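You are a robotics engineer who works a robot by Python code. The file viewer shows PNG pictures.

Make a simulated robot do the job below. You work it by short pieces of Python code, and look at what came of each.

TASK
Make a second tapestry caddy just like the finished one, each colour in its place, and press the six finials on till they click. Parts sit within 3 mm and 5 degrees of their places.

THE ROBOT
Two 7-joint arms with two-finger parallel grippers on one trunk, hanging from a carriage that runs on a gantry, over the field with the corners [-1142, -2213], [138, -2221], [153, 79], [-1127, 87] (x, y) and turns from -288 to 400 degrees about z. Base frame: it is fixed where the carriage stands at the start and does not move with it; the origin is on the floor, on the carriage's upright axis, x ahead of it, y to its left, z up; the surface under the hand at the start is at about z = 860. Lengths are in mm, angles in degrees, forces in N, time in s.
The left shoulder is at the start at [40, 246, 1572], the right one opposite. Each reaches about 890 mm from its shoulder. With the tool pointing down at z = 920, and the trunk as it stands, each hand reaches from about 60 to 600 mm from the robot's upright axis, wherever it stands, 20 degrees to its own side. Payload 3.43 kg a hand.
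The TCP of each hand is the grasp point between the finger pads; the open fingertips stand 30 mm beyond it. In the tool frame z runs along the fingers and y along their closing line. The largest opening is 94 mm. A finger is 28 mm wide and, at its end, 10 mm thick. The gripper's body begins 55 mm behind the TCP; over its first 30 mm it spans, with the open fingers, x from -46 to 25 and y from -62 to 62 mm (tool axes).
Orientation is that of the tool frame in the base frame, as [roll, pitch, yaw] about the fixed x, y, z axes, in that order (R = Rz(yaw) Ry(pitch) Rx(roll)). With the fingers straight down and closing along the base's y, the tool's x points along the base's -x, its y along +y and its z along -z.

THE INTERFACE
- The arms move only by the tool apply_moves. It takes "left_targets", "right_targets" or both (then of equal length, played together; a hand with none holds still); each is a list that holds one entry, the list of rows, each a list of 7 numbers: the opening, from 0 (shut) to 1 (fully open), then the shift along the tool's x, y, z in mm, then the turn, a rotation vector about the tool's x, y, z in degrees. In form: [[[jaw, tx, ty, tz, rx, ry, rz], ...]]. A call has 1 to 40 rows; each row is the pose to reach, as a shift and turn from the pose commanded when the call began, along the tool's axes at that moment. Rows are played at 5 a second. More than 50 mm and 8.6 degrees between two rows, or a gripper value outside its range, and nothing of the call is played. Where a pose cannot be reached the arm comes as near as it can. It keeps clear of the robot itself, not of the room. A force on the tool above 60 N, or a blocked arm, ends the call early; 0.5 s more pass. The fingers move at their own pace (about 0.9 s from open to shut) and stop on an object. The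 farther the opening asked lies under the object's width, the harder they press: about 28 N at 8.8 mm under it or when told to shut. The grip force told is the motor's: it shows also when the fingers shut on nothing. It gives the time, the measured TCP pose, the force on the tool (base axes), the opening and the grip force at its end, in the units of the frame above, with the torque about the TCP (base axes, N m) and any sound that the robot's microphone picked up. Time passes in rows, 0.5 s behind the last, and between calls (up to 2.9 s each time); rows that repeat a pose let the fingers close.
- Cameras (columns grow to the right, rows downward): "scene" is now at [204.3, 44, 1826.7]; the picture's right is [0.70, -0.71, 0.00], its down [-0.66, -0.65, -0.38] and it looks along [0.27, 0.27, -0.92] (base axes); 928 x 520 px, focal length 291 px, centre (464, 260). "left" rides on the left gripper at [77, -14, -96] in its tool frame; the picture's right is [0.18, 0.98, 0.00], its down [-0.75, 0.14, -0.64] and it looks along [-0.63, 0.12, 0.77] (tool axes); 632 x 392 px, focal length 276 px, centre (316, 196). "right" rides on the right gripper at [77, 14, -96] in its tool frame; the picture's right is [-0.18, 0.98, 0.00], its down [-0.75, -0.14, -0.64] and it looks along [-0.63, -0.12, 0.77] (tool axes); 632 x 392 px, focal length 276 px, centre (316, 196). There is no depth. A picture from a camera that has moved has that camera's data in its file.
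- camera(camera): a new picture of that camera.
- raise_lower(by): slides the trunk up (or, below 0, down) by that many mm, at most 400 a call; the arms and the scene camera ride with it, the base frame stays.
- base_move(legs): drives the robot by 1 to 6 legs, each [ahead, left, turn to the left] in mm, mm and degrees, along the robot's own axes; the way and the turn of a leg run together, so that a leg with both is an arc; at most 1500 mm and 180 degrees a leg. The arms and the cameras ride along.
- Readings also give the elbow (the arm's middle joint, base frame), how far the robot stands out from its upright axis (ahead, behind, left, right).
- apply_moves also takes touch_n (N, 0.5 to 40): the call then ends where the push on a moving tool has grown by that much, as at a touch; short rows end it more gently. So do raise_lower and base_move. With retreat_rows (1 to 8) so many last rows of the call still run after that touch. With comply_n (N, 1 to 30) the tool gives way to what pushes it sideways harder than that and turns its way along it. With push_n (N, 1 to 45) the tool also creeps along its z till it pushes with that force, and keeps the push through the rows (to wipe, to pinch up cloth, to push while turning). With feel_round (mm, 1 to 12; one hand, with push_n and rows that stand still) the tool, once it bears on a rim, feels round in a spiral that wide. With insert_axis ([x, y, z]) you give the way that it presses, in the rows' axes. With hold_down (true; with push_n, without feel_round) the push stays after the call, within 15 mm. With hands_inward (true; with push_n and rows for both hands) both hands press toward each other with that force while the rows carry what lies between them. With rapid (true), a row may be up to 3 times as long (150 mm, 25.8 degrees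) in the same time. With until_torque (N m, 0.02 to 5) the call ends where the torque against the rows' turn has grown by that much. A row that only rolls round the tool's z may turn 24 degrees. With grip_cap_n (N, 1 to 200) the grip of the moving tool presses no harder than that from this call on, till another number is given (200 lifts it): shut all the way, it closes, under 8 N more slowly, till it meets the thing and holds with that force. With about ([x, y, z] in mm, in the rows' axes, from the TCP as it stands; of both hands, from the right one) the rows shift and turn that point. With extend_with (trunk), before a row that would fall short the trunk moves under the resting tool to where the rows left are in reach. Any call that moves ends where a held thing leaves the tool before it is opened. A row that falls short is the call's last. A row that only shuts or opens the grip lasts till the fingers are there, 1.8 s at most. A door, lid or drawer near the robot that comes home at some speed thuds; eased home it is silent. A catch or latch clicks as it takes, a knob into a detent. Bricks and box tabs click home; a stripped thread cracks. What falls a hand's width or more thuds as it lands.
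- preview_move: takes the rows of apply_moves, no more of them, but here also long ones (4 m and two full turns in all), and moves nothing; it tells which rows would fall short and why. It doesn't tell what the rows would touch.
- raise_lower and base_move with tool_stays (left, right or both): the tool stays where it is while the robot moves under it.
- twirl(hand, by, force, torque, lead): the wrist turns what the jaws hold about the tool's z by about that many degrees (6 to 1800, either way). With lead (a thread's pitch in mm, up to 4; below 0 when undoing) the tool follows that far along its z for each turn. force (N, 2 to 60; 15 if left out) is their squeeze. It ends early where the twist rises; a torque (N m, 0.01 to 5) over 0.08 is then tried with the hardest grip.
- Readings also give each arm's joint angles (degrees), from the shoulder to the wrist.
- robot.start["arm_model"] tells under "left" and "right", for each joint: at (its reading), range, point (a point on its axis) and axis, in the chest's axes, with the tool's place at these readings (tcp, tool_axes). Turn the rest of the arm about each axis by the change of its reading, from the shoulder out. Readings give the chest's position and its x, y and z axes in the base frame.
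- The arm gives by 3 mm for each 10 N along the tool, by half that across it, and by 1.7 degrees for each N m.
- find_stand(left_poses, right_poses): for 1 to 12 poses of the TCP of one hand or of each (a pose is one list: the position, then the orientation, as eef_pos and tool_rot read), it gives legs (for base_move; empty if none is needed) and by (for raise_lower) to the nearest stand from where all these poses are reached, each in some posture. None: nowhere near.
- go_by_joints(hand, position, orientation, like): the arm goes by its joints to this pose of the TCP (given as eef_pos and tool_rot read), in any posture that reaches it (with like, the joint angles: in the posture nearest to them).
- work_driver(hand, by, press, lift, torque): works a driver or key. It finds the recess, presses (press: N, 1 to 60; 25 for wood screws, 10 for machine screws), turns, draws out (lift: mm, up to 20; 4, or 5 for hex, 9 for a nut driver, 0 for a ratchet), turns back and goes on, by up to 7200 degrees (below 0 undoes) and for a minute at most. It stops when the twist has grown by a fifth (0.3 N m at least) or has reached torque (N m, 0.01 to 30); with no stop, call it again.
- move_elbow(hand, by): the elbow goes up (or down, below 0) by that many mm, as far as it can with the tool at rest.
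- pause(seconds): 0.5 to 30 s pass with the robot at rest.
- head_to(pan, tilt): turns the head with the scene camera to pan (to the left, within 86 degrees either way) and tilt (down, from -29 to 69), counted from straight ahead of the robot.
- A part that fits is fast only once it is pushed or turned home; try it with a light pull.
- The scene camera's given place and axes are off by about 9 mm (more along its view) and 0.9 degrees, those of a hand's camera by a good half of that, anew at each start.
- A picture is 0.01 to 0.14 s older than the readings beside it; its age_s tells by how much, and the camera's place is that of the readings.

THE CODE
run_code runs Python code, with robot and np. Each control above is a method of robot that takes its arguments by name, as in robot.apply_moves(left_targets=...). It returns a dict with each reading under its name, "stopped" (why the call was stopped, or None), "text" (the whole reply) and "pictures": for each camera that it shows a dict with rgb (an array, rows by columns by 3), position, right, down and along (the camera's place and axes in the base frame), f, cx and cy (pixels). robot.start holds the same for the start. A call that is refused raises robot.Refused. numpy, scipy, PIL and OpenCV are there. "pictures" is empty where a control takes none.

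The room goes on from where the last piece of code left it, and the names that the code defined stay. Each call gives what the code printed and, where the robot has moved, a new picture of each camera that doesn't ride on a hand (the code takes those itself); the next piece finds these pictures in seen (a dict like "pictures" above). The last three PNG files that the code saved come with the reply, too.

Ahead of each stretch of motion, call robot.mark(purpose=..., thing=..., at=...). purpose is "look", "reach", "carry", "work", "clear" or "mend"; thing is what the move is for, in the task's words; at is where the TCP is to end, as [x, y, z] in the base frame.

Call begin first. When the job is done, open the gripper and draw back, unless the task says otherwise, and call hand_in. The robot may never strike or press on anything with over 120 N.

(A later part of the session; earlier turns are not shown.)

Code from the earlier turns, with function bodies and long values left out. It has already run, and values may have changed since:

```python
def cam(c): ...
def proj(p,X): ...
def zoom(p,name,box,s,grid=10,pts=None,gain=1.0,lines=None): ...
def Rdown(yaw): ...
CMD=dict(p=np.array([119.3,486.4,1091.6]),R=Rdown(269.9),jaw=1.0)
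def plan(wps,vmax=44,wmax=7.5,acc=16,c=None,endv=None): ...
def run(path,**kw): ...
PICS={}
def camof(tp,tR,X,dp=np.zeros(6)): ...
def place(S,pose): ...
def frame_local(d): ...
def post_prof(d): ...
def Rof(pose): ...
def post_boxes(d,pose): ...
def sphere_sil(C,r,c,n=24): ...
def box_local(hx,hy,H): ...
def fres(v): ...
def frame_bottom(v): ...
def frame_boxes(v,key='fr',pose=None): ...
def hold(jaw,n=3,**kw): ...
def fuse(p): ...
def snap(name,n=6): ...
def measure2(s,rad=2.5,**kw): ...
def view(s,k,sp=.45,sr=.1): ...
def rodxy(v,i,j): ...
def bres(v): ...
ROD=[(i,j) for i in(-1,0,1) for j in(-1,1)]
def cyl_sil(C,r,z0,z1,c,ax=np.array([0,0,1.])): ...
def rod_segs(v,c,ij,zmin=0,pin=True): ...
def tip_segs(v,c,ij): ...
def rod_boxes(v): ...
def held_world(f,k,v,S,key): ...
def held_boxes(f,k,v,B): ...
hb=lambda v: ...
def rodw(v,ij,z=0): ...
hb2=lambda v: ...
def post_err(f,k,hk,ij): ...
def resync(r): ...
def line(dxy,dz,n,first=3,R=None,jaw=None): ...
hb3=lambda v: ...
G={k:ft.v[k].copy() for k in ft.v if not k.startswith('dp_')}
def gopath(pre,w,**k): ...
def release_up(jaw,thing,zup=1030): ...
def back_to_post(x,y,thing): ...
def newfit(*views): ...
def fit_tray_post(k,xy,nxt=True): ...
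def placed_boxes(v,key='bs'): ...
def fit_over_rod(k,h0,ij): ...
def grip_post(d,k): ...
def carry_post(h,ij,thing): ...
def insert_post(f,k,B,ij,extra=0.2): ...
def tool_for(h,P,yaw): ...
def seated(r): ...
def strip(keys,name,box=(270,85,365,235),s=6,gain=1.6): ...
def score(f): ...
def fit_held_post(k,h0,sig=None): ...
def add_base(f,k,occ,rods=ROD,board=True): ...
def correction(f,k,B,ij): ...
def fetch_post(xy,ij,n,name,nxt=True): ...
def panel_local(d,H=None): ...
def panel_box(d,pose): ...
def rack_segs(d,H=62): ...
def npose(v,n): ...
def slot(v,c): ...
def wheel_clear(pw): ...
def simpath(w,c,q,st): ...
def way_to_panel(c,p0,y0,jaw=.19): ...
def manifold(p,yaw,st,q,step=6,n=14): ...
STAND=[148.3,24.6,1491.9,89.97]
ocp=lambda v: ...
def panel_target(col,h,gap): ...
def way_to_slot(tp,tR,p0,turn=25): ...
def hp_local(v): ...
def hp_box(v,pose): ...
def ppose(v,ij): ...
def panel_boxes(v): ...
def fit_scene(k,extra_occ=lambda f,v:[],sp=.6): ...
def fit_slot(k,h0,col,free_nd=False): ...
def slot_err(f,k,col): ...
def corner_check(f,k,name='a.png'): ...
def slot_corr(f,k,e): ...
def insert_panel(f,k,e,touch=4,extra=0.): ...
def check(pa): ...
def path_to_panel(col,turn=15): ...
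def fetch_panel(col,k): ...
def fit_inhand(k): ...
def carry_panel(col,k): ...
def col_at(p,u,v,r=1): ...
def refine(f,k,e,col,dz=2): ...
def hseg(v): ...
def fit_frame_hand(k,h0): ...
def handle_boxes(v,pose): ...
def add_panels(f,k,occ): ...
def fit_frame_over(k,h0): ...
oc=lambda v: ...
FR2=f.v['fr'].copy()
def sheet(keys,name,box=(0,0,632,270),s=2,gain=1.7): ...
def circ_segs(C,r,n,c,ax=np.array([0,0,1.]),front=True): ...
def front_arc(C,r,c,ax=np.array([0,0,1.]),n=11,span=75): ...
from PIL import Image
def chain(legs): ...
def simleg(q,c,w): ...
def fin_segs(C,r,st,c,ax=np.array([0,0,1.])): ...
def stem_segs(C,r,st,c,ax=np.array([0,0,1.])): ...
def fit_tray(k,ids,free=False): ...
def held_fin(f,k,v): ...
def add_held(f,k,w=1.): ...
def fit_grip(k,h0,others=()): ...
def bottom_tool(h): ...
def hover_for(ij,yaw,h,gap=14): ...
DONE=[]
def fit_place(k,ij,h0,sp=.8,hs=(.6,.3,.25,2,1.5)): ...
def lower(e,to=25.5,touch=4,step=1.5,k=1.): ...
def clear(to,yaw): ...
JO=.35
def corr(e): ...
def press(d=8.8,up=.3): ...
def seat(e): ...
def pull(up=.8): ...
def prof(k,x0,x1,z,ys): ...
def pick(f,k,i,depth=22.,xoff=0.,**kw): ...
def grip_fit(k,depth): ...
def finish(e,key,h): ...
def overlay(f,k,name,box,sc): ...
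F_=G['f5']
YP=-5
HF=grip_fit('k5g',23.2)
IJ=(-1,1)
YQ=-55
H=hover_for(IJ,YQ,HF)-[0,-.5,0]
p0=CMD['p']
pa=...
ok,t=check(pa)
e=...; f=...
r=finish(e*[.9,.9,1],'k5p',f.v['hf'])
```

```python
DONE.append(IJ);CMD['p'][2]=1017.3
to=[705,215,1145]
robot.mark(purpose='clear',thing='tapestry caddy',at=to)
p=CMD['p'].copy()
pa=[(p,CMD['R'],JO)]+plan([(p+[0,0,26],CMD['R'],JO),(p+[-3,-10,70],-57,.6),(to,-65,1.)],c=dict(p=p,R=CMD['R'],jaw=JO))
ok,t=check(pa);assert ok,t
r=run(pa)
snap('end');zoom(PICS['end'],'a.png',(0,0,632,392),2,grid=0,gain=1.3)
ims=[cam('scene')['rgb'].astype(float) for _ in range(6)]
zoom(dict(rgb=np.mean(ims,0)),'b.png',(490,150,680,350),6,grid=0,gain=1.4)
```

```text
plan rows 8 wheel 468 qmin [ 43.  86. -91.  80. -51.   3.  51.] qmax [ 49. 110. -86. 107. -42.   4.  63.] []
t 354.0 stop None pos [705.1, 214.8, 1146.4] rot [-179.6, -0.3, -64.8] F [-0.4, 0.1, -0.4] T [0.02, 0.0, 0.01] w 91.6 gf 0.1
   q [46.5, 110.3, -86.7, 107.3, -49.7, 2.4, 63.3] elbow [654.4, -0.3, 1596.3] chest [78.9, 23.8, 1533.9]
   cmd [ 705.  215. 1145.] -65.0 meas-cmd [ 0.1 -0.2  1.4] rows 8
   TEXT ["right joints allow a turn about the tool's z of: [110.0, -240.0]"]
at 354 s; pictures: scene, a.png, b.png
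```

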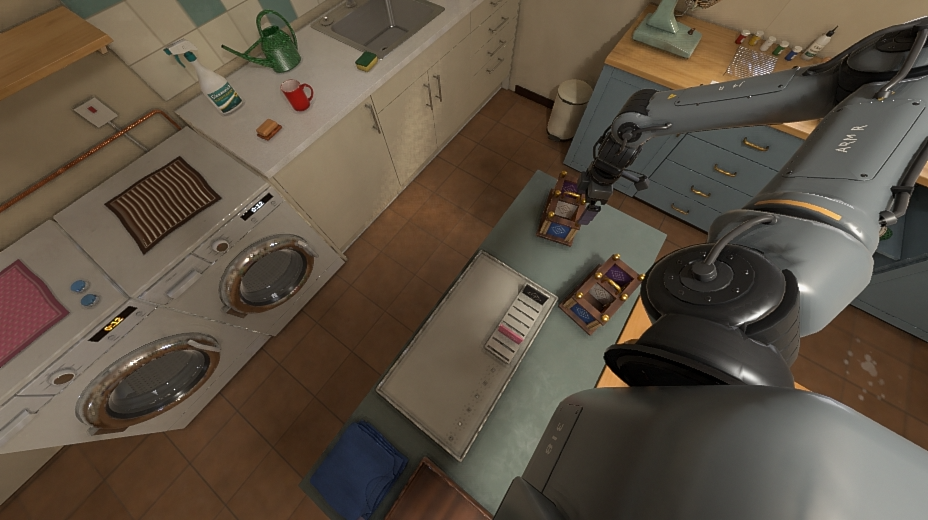

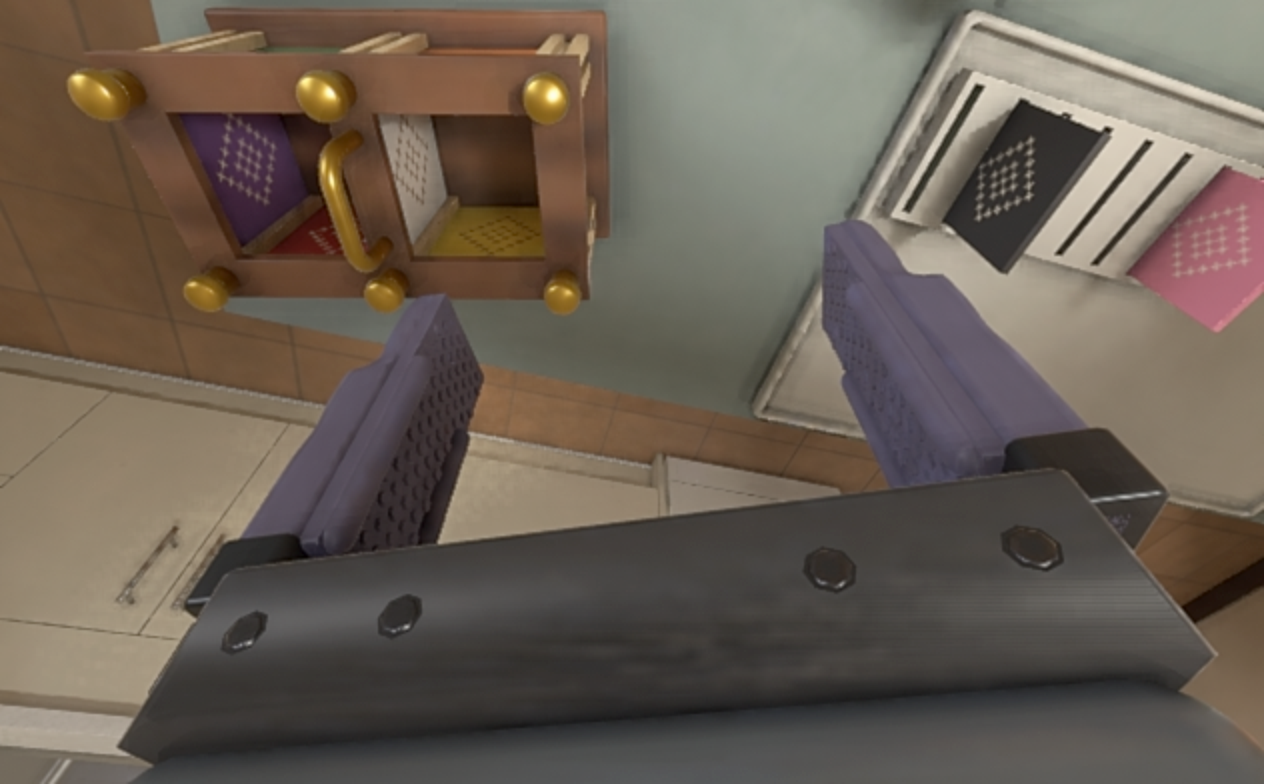

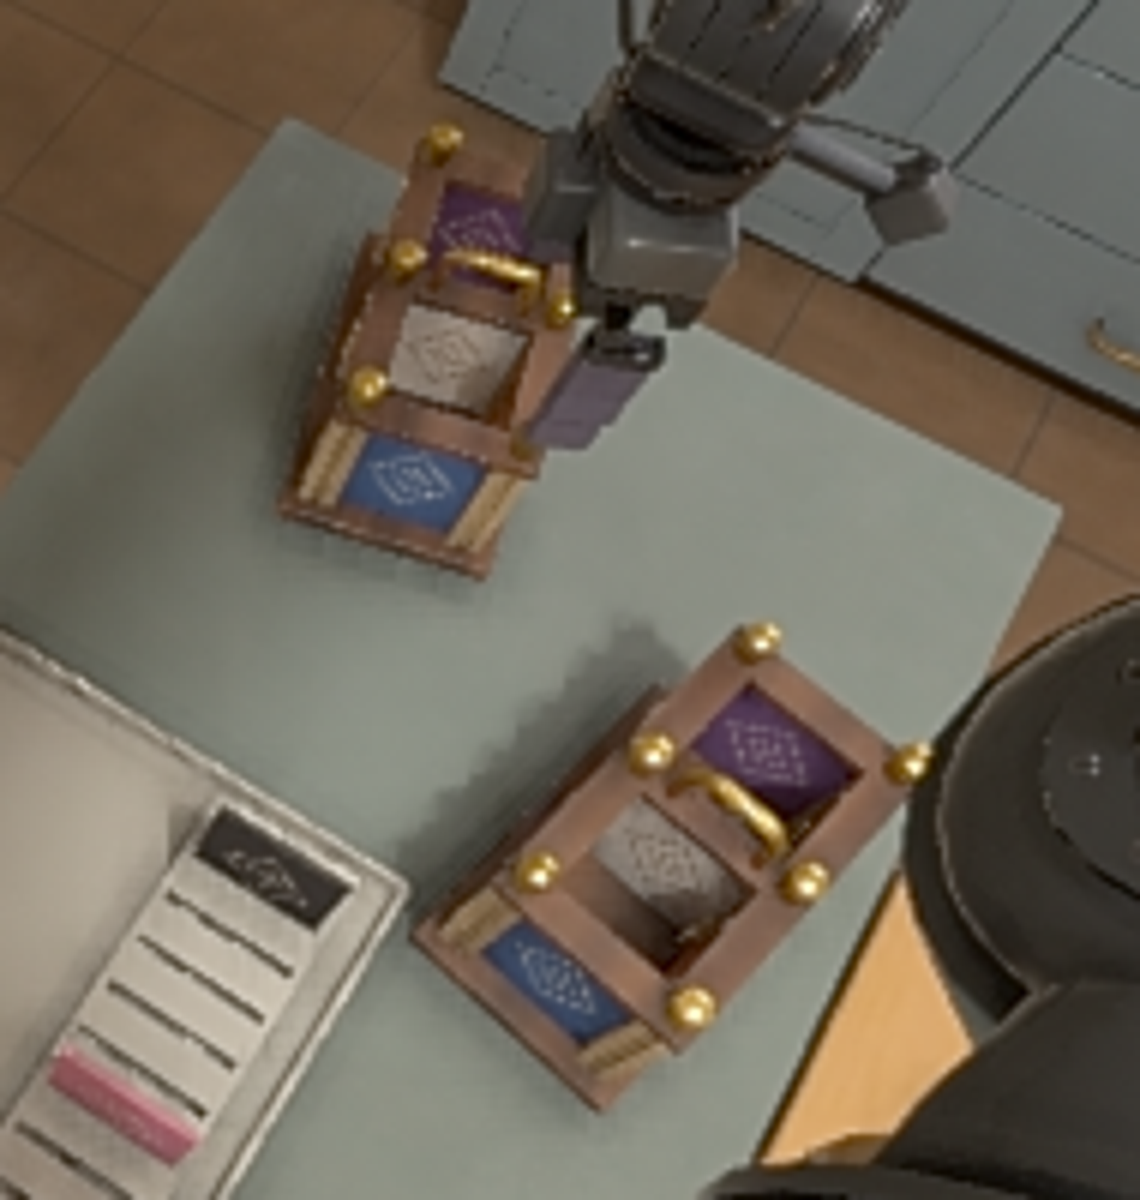

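```python
k='end';f=newfit();f.add('fin',[9.1,882.45],0);f.view(k,sp=1.2,sr=.15);f.add('bs',G['bs'],0);f.add('F',FR2,[.1,.1,.1,.05,.05,.05])
occ=lambda v:handle_boxes(v,v['F'])+[(rodw(v,d,110.5),Rof(v['bs']),np.array([9,9,12.5])) for d in ROD]
f.item(k,lambda v,c:place(frame_local(v['fd'])[24:],v['F']),occ=occ,tag='frame')
for d in ROD:
    f.add(f'B{d}',[0,0,0],[.4,.4,3]);f.item(k,lambda v,c,d=d:sphere_sil(rodw(v,d,98+15.5)+v[f'B{d}'],9.1,c,24),tag=str(d));f.items[-1]['end']=0
f.run((3,2,1.3));f.report([f'B{d}' for d in ROD]+['dp_end'])
f.draw(k,'a.png',(20,0,320,170),4)
# stored views that show the sample's far long side
SP=np.array([603,30,880.67,-12.4]);cand=[]
for n,p in PICS.items():
    if 'cmd_p' not in p: continue
    c=camof(p['cmd_p'],p['cmd_R'],G['X']);P=place([(-45,-45,70),(45,-45,70)],SP)
    if ((P-c['position'])@c['along']).min()<20: continue
    U=proj(c,P)
    if (U>0).all() and (U[:,0]<632).all() and (U[:,1]<260).all(): cand.append((n,c['position'].round(0).tolist(),U.round(0).tolist()))
print(cand)
print({h:(list(robot.start['pictures'].keys())) for h in 'a'})
Image.fromarray(np.concatenate([robot.start['pictures'][h]['rgb'] for h in ('right','left')],1)).save('b.png')
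```

```text
B(-1, -1) [0.09, -0.07, 0.62] sd [0.24, 0.32, 1.43]
B(-1, 1) [-0.05, 0.01, 0.19] sd [0.22, 0.39, 0.82]
B(0, -1) [-0.08, 0.06, 1.06] sd [0.33, 0.28, 0.81]
B(0, 1) [0.06, -0.01, -0.05] sd [0.3, 0.36, 0.67]
B(1, -1) [-0.16, 0.26, 0.29] sd [0.36, 0.24, 0.52]
B(1, 1) [-0.07, 0.09, 0.24] sd [0.32, 0.33, 0.52]
dp_end [-0.41, 0.27, 0.97, 0.05, -0.02, -0.13] sd [0.32, 0.37, 0.45, 0.12, 0.1, 0.07]
[('end', 'frame', 654, 0.21), ('end', '(-1, -1)', 20, 0.18), ('end', '(-1, 1)', 23, 0.16), ('end', '(0, -1)', 23, 0.29), ('end', '(0, 1)', 16, 0.3), ('end', '(1, -1)', 33, 0.15), ('end', '(1, 1)', 19, 0.26)]
[('r0', [389.0, 42.0, 1265.0], [[302.0, 140.0], [302.0, 195.0]])]
{'a': ['scene', 'right', 'left']}
at 354 s; pictures: a.png, b.png
```

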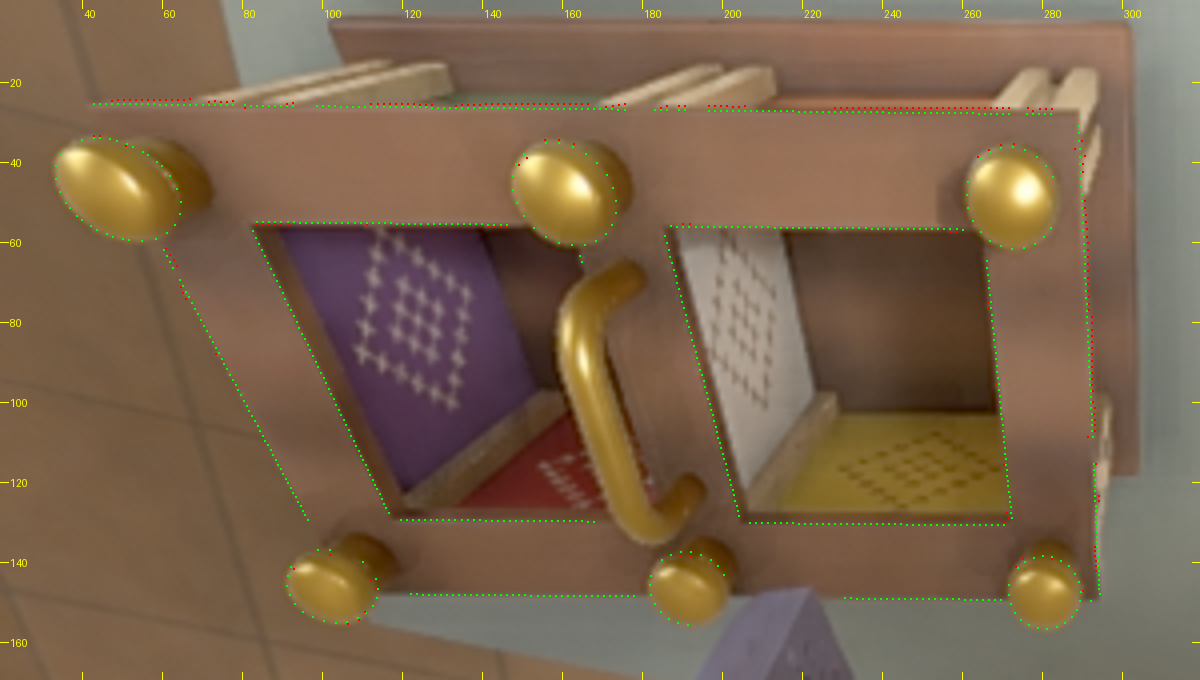

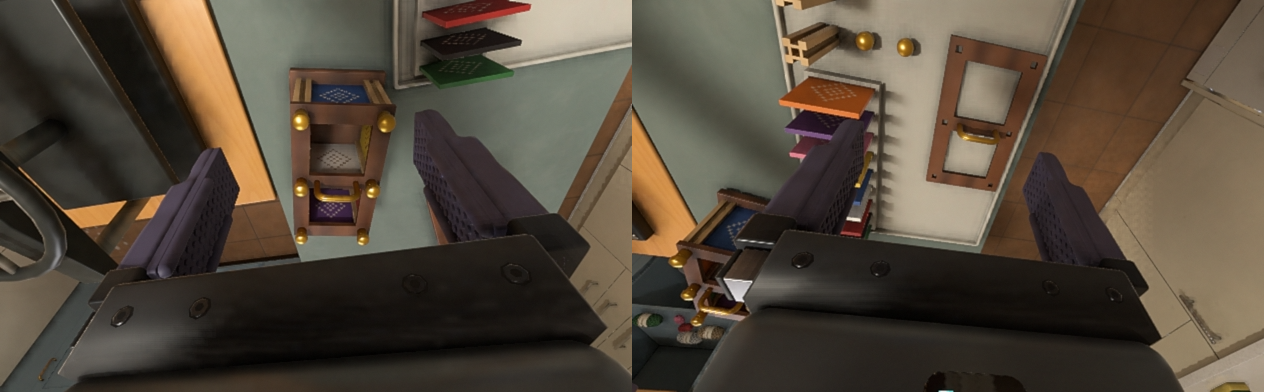

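```python
zoom(robot.start['pictures']['left'],'a.png',(20,180,160,340),7,grid=0,gain=2.2)
cand=[]
for n,p in PICS.items():
    if 'cmd_p' not in p: continue
    c=camof(p['cmd_p'],p['cmd_R'],G['X']);P=place([(-45,0,97),(45,0,97)],SP)
    ok=((P-c['position'])@c['along'])>20;U=proj(c,P)
    vis=ok&(U[:,0]>0)&(U[:,0]<632)&(U[:,1]>0)&(U[:,1]<280)
    if vis.any(): cand.append((n,c['position'].round(0).tolist(),U.round(0).tolist()))
for x in cand: print(x)
ims=[cam('scene')['rgb'].astype(float) for _ in range(16)]
zoom(dict(rgb=np.mean(ims,0)),'b.png',(565,255,645,335),12,grid=0,gain=2.6)
```

```text
('r0', [389.0, 42.0, 1265.0], [[339.0, 151.0], [334.0, 208.0]])
('s6', [864.0, 217.0, 1170.0], [[444.0, 291.0], [490.0, 246.0]])
('s7', [842.0, 305.0, 1172.0], [[519.0, 282.0], [582.0, 233.0]])
('k5b', [754.0, 163.0, 1149.0], [[622.0, 139.0], [671.0, -12.0]])
at 354 s; pictures: a.png, b.png
```

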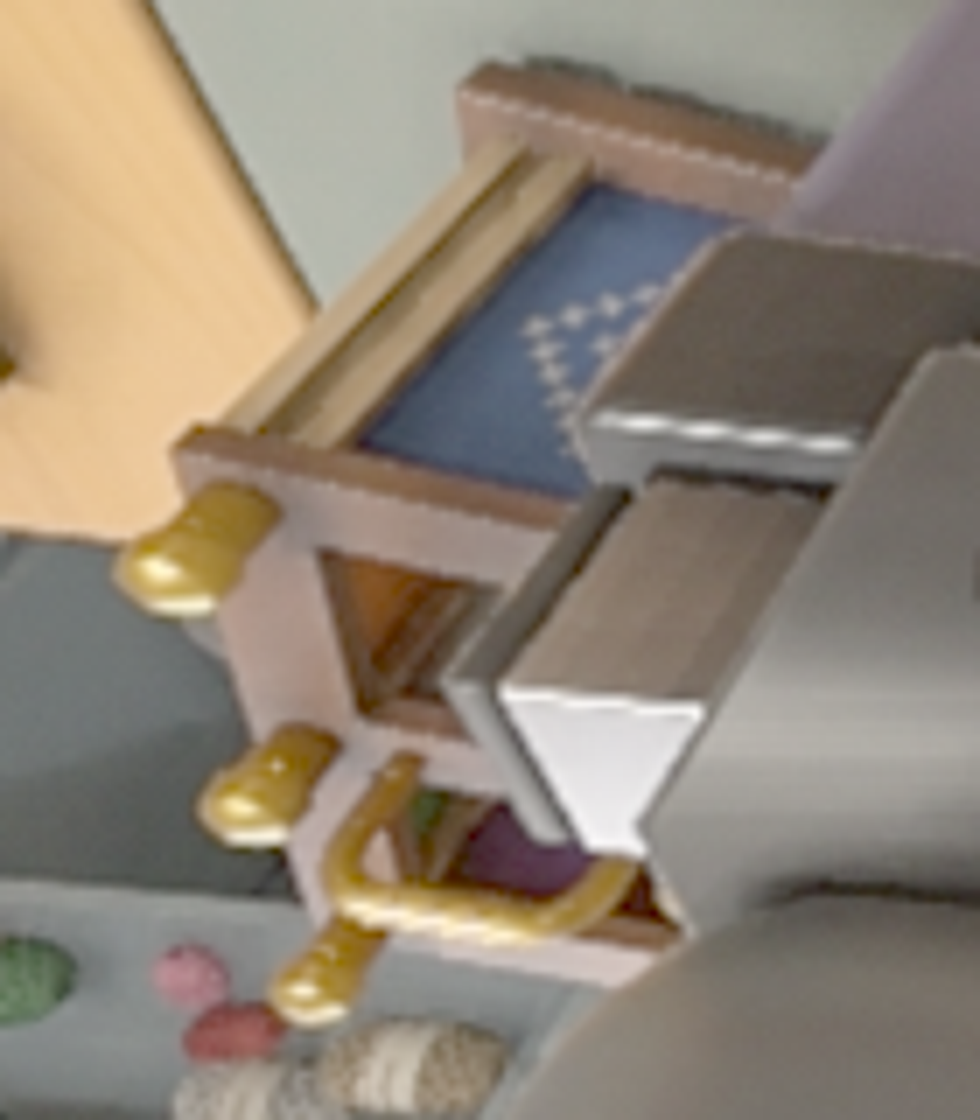

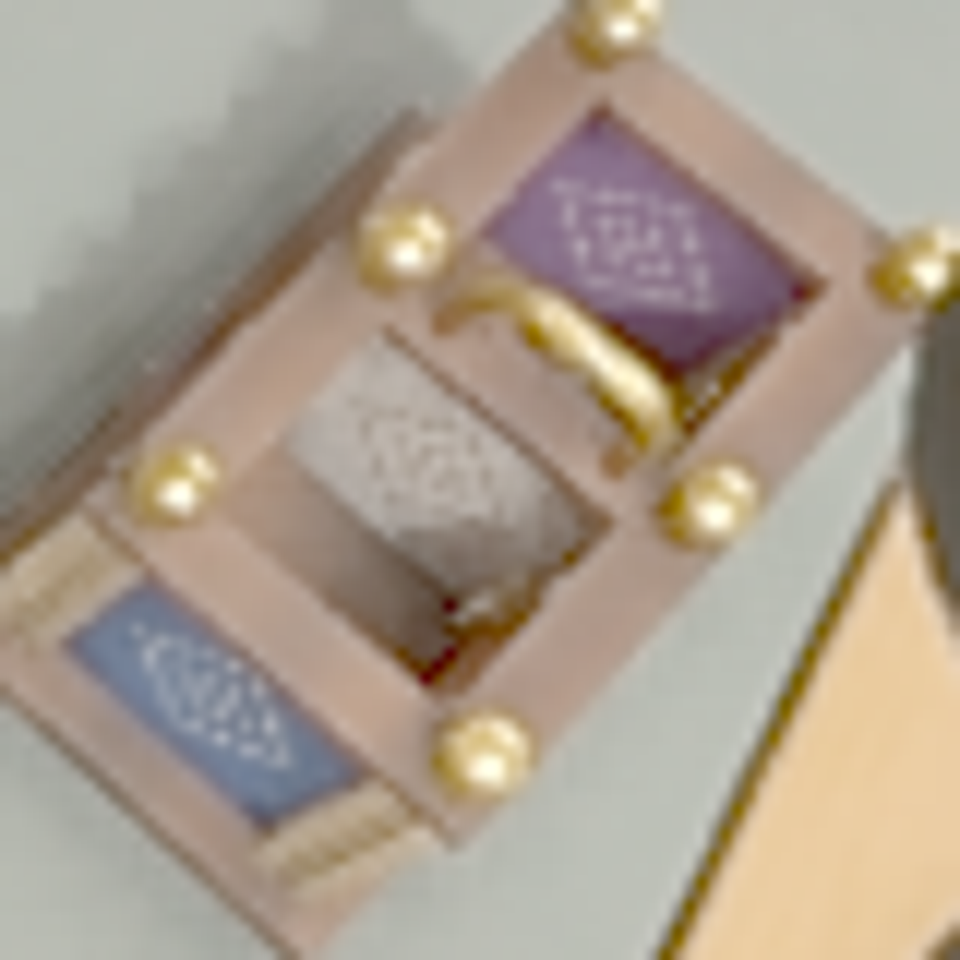

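Request:
hand_in()

```text
Handed in.
```

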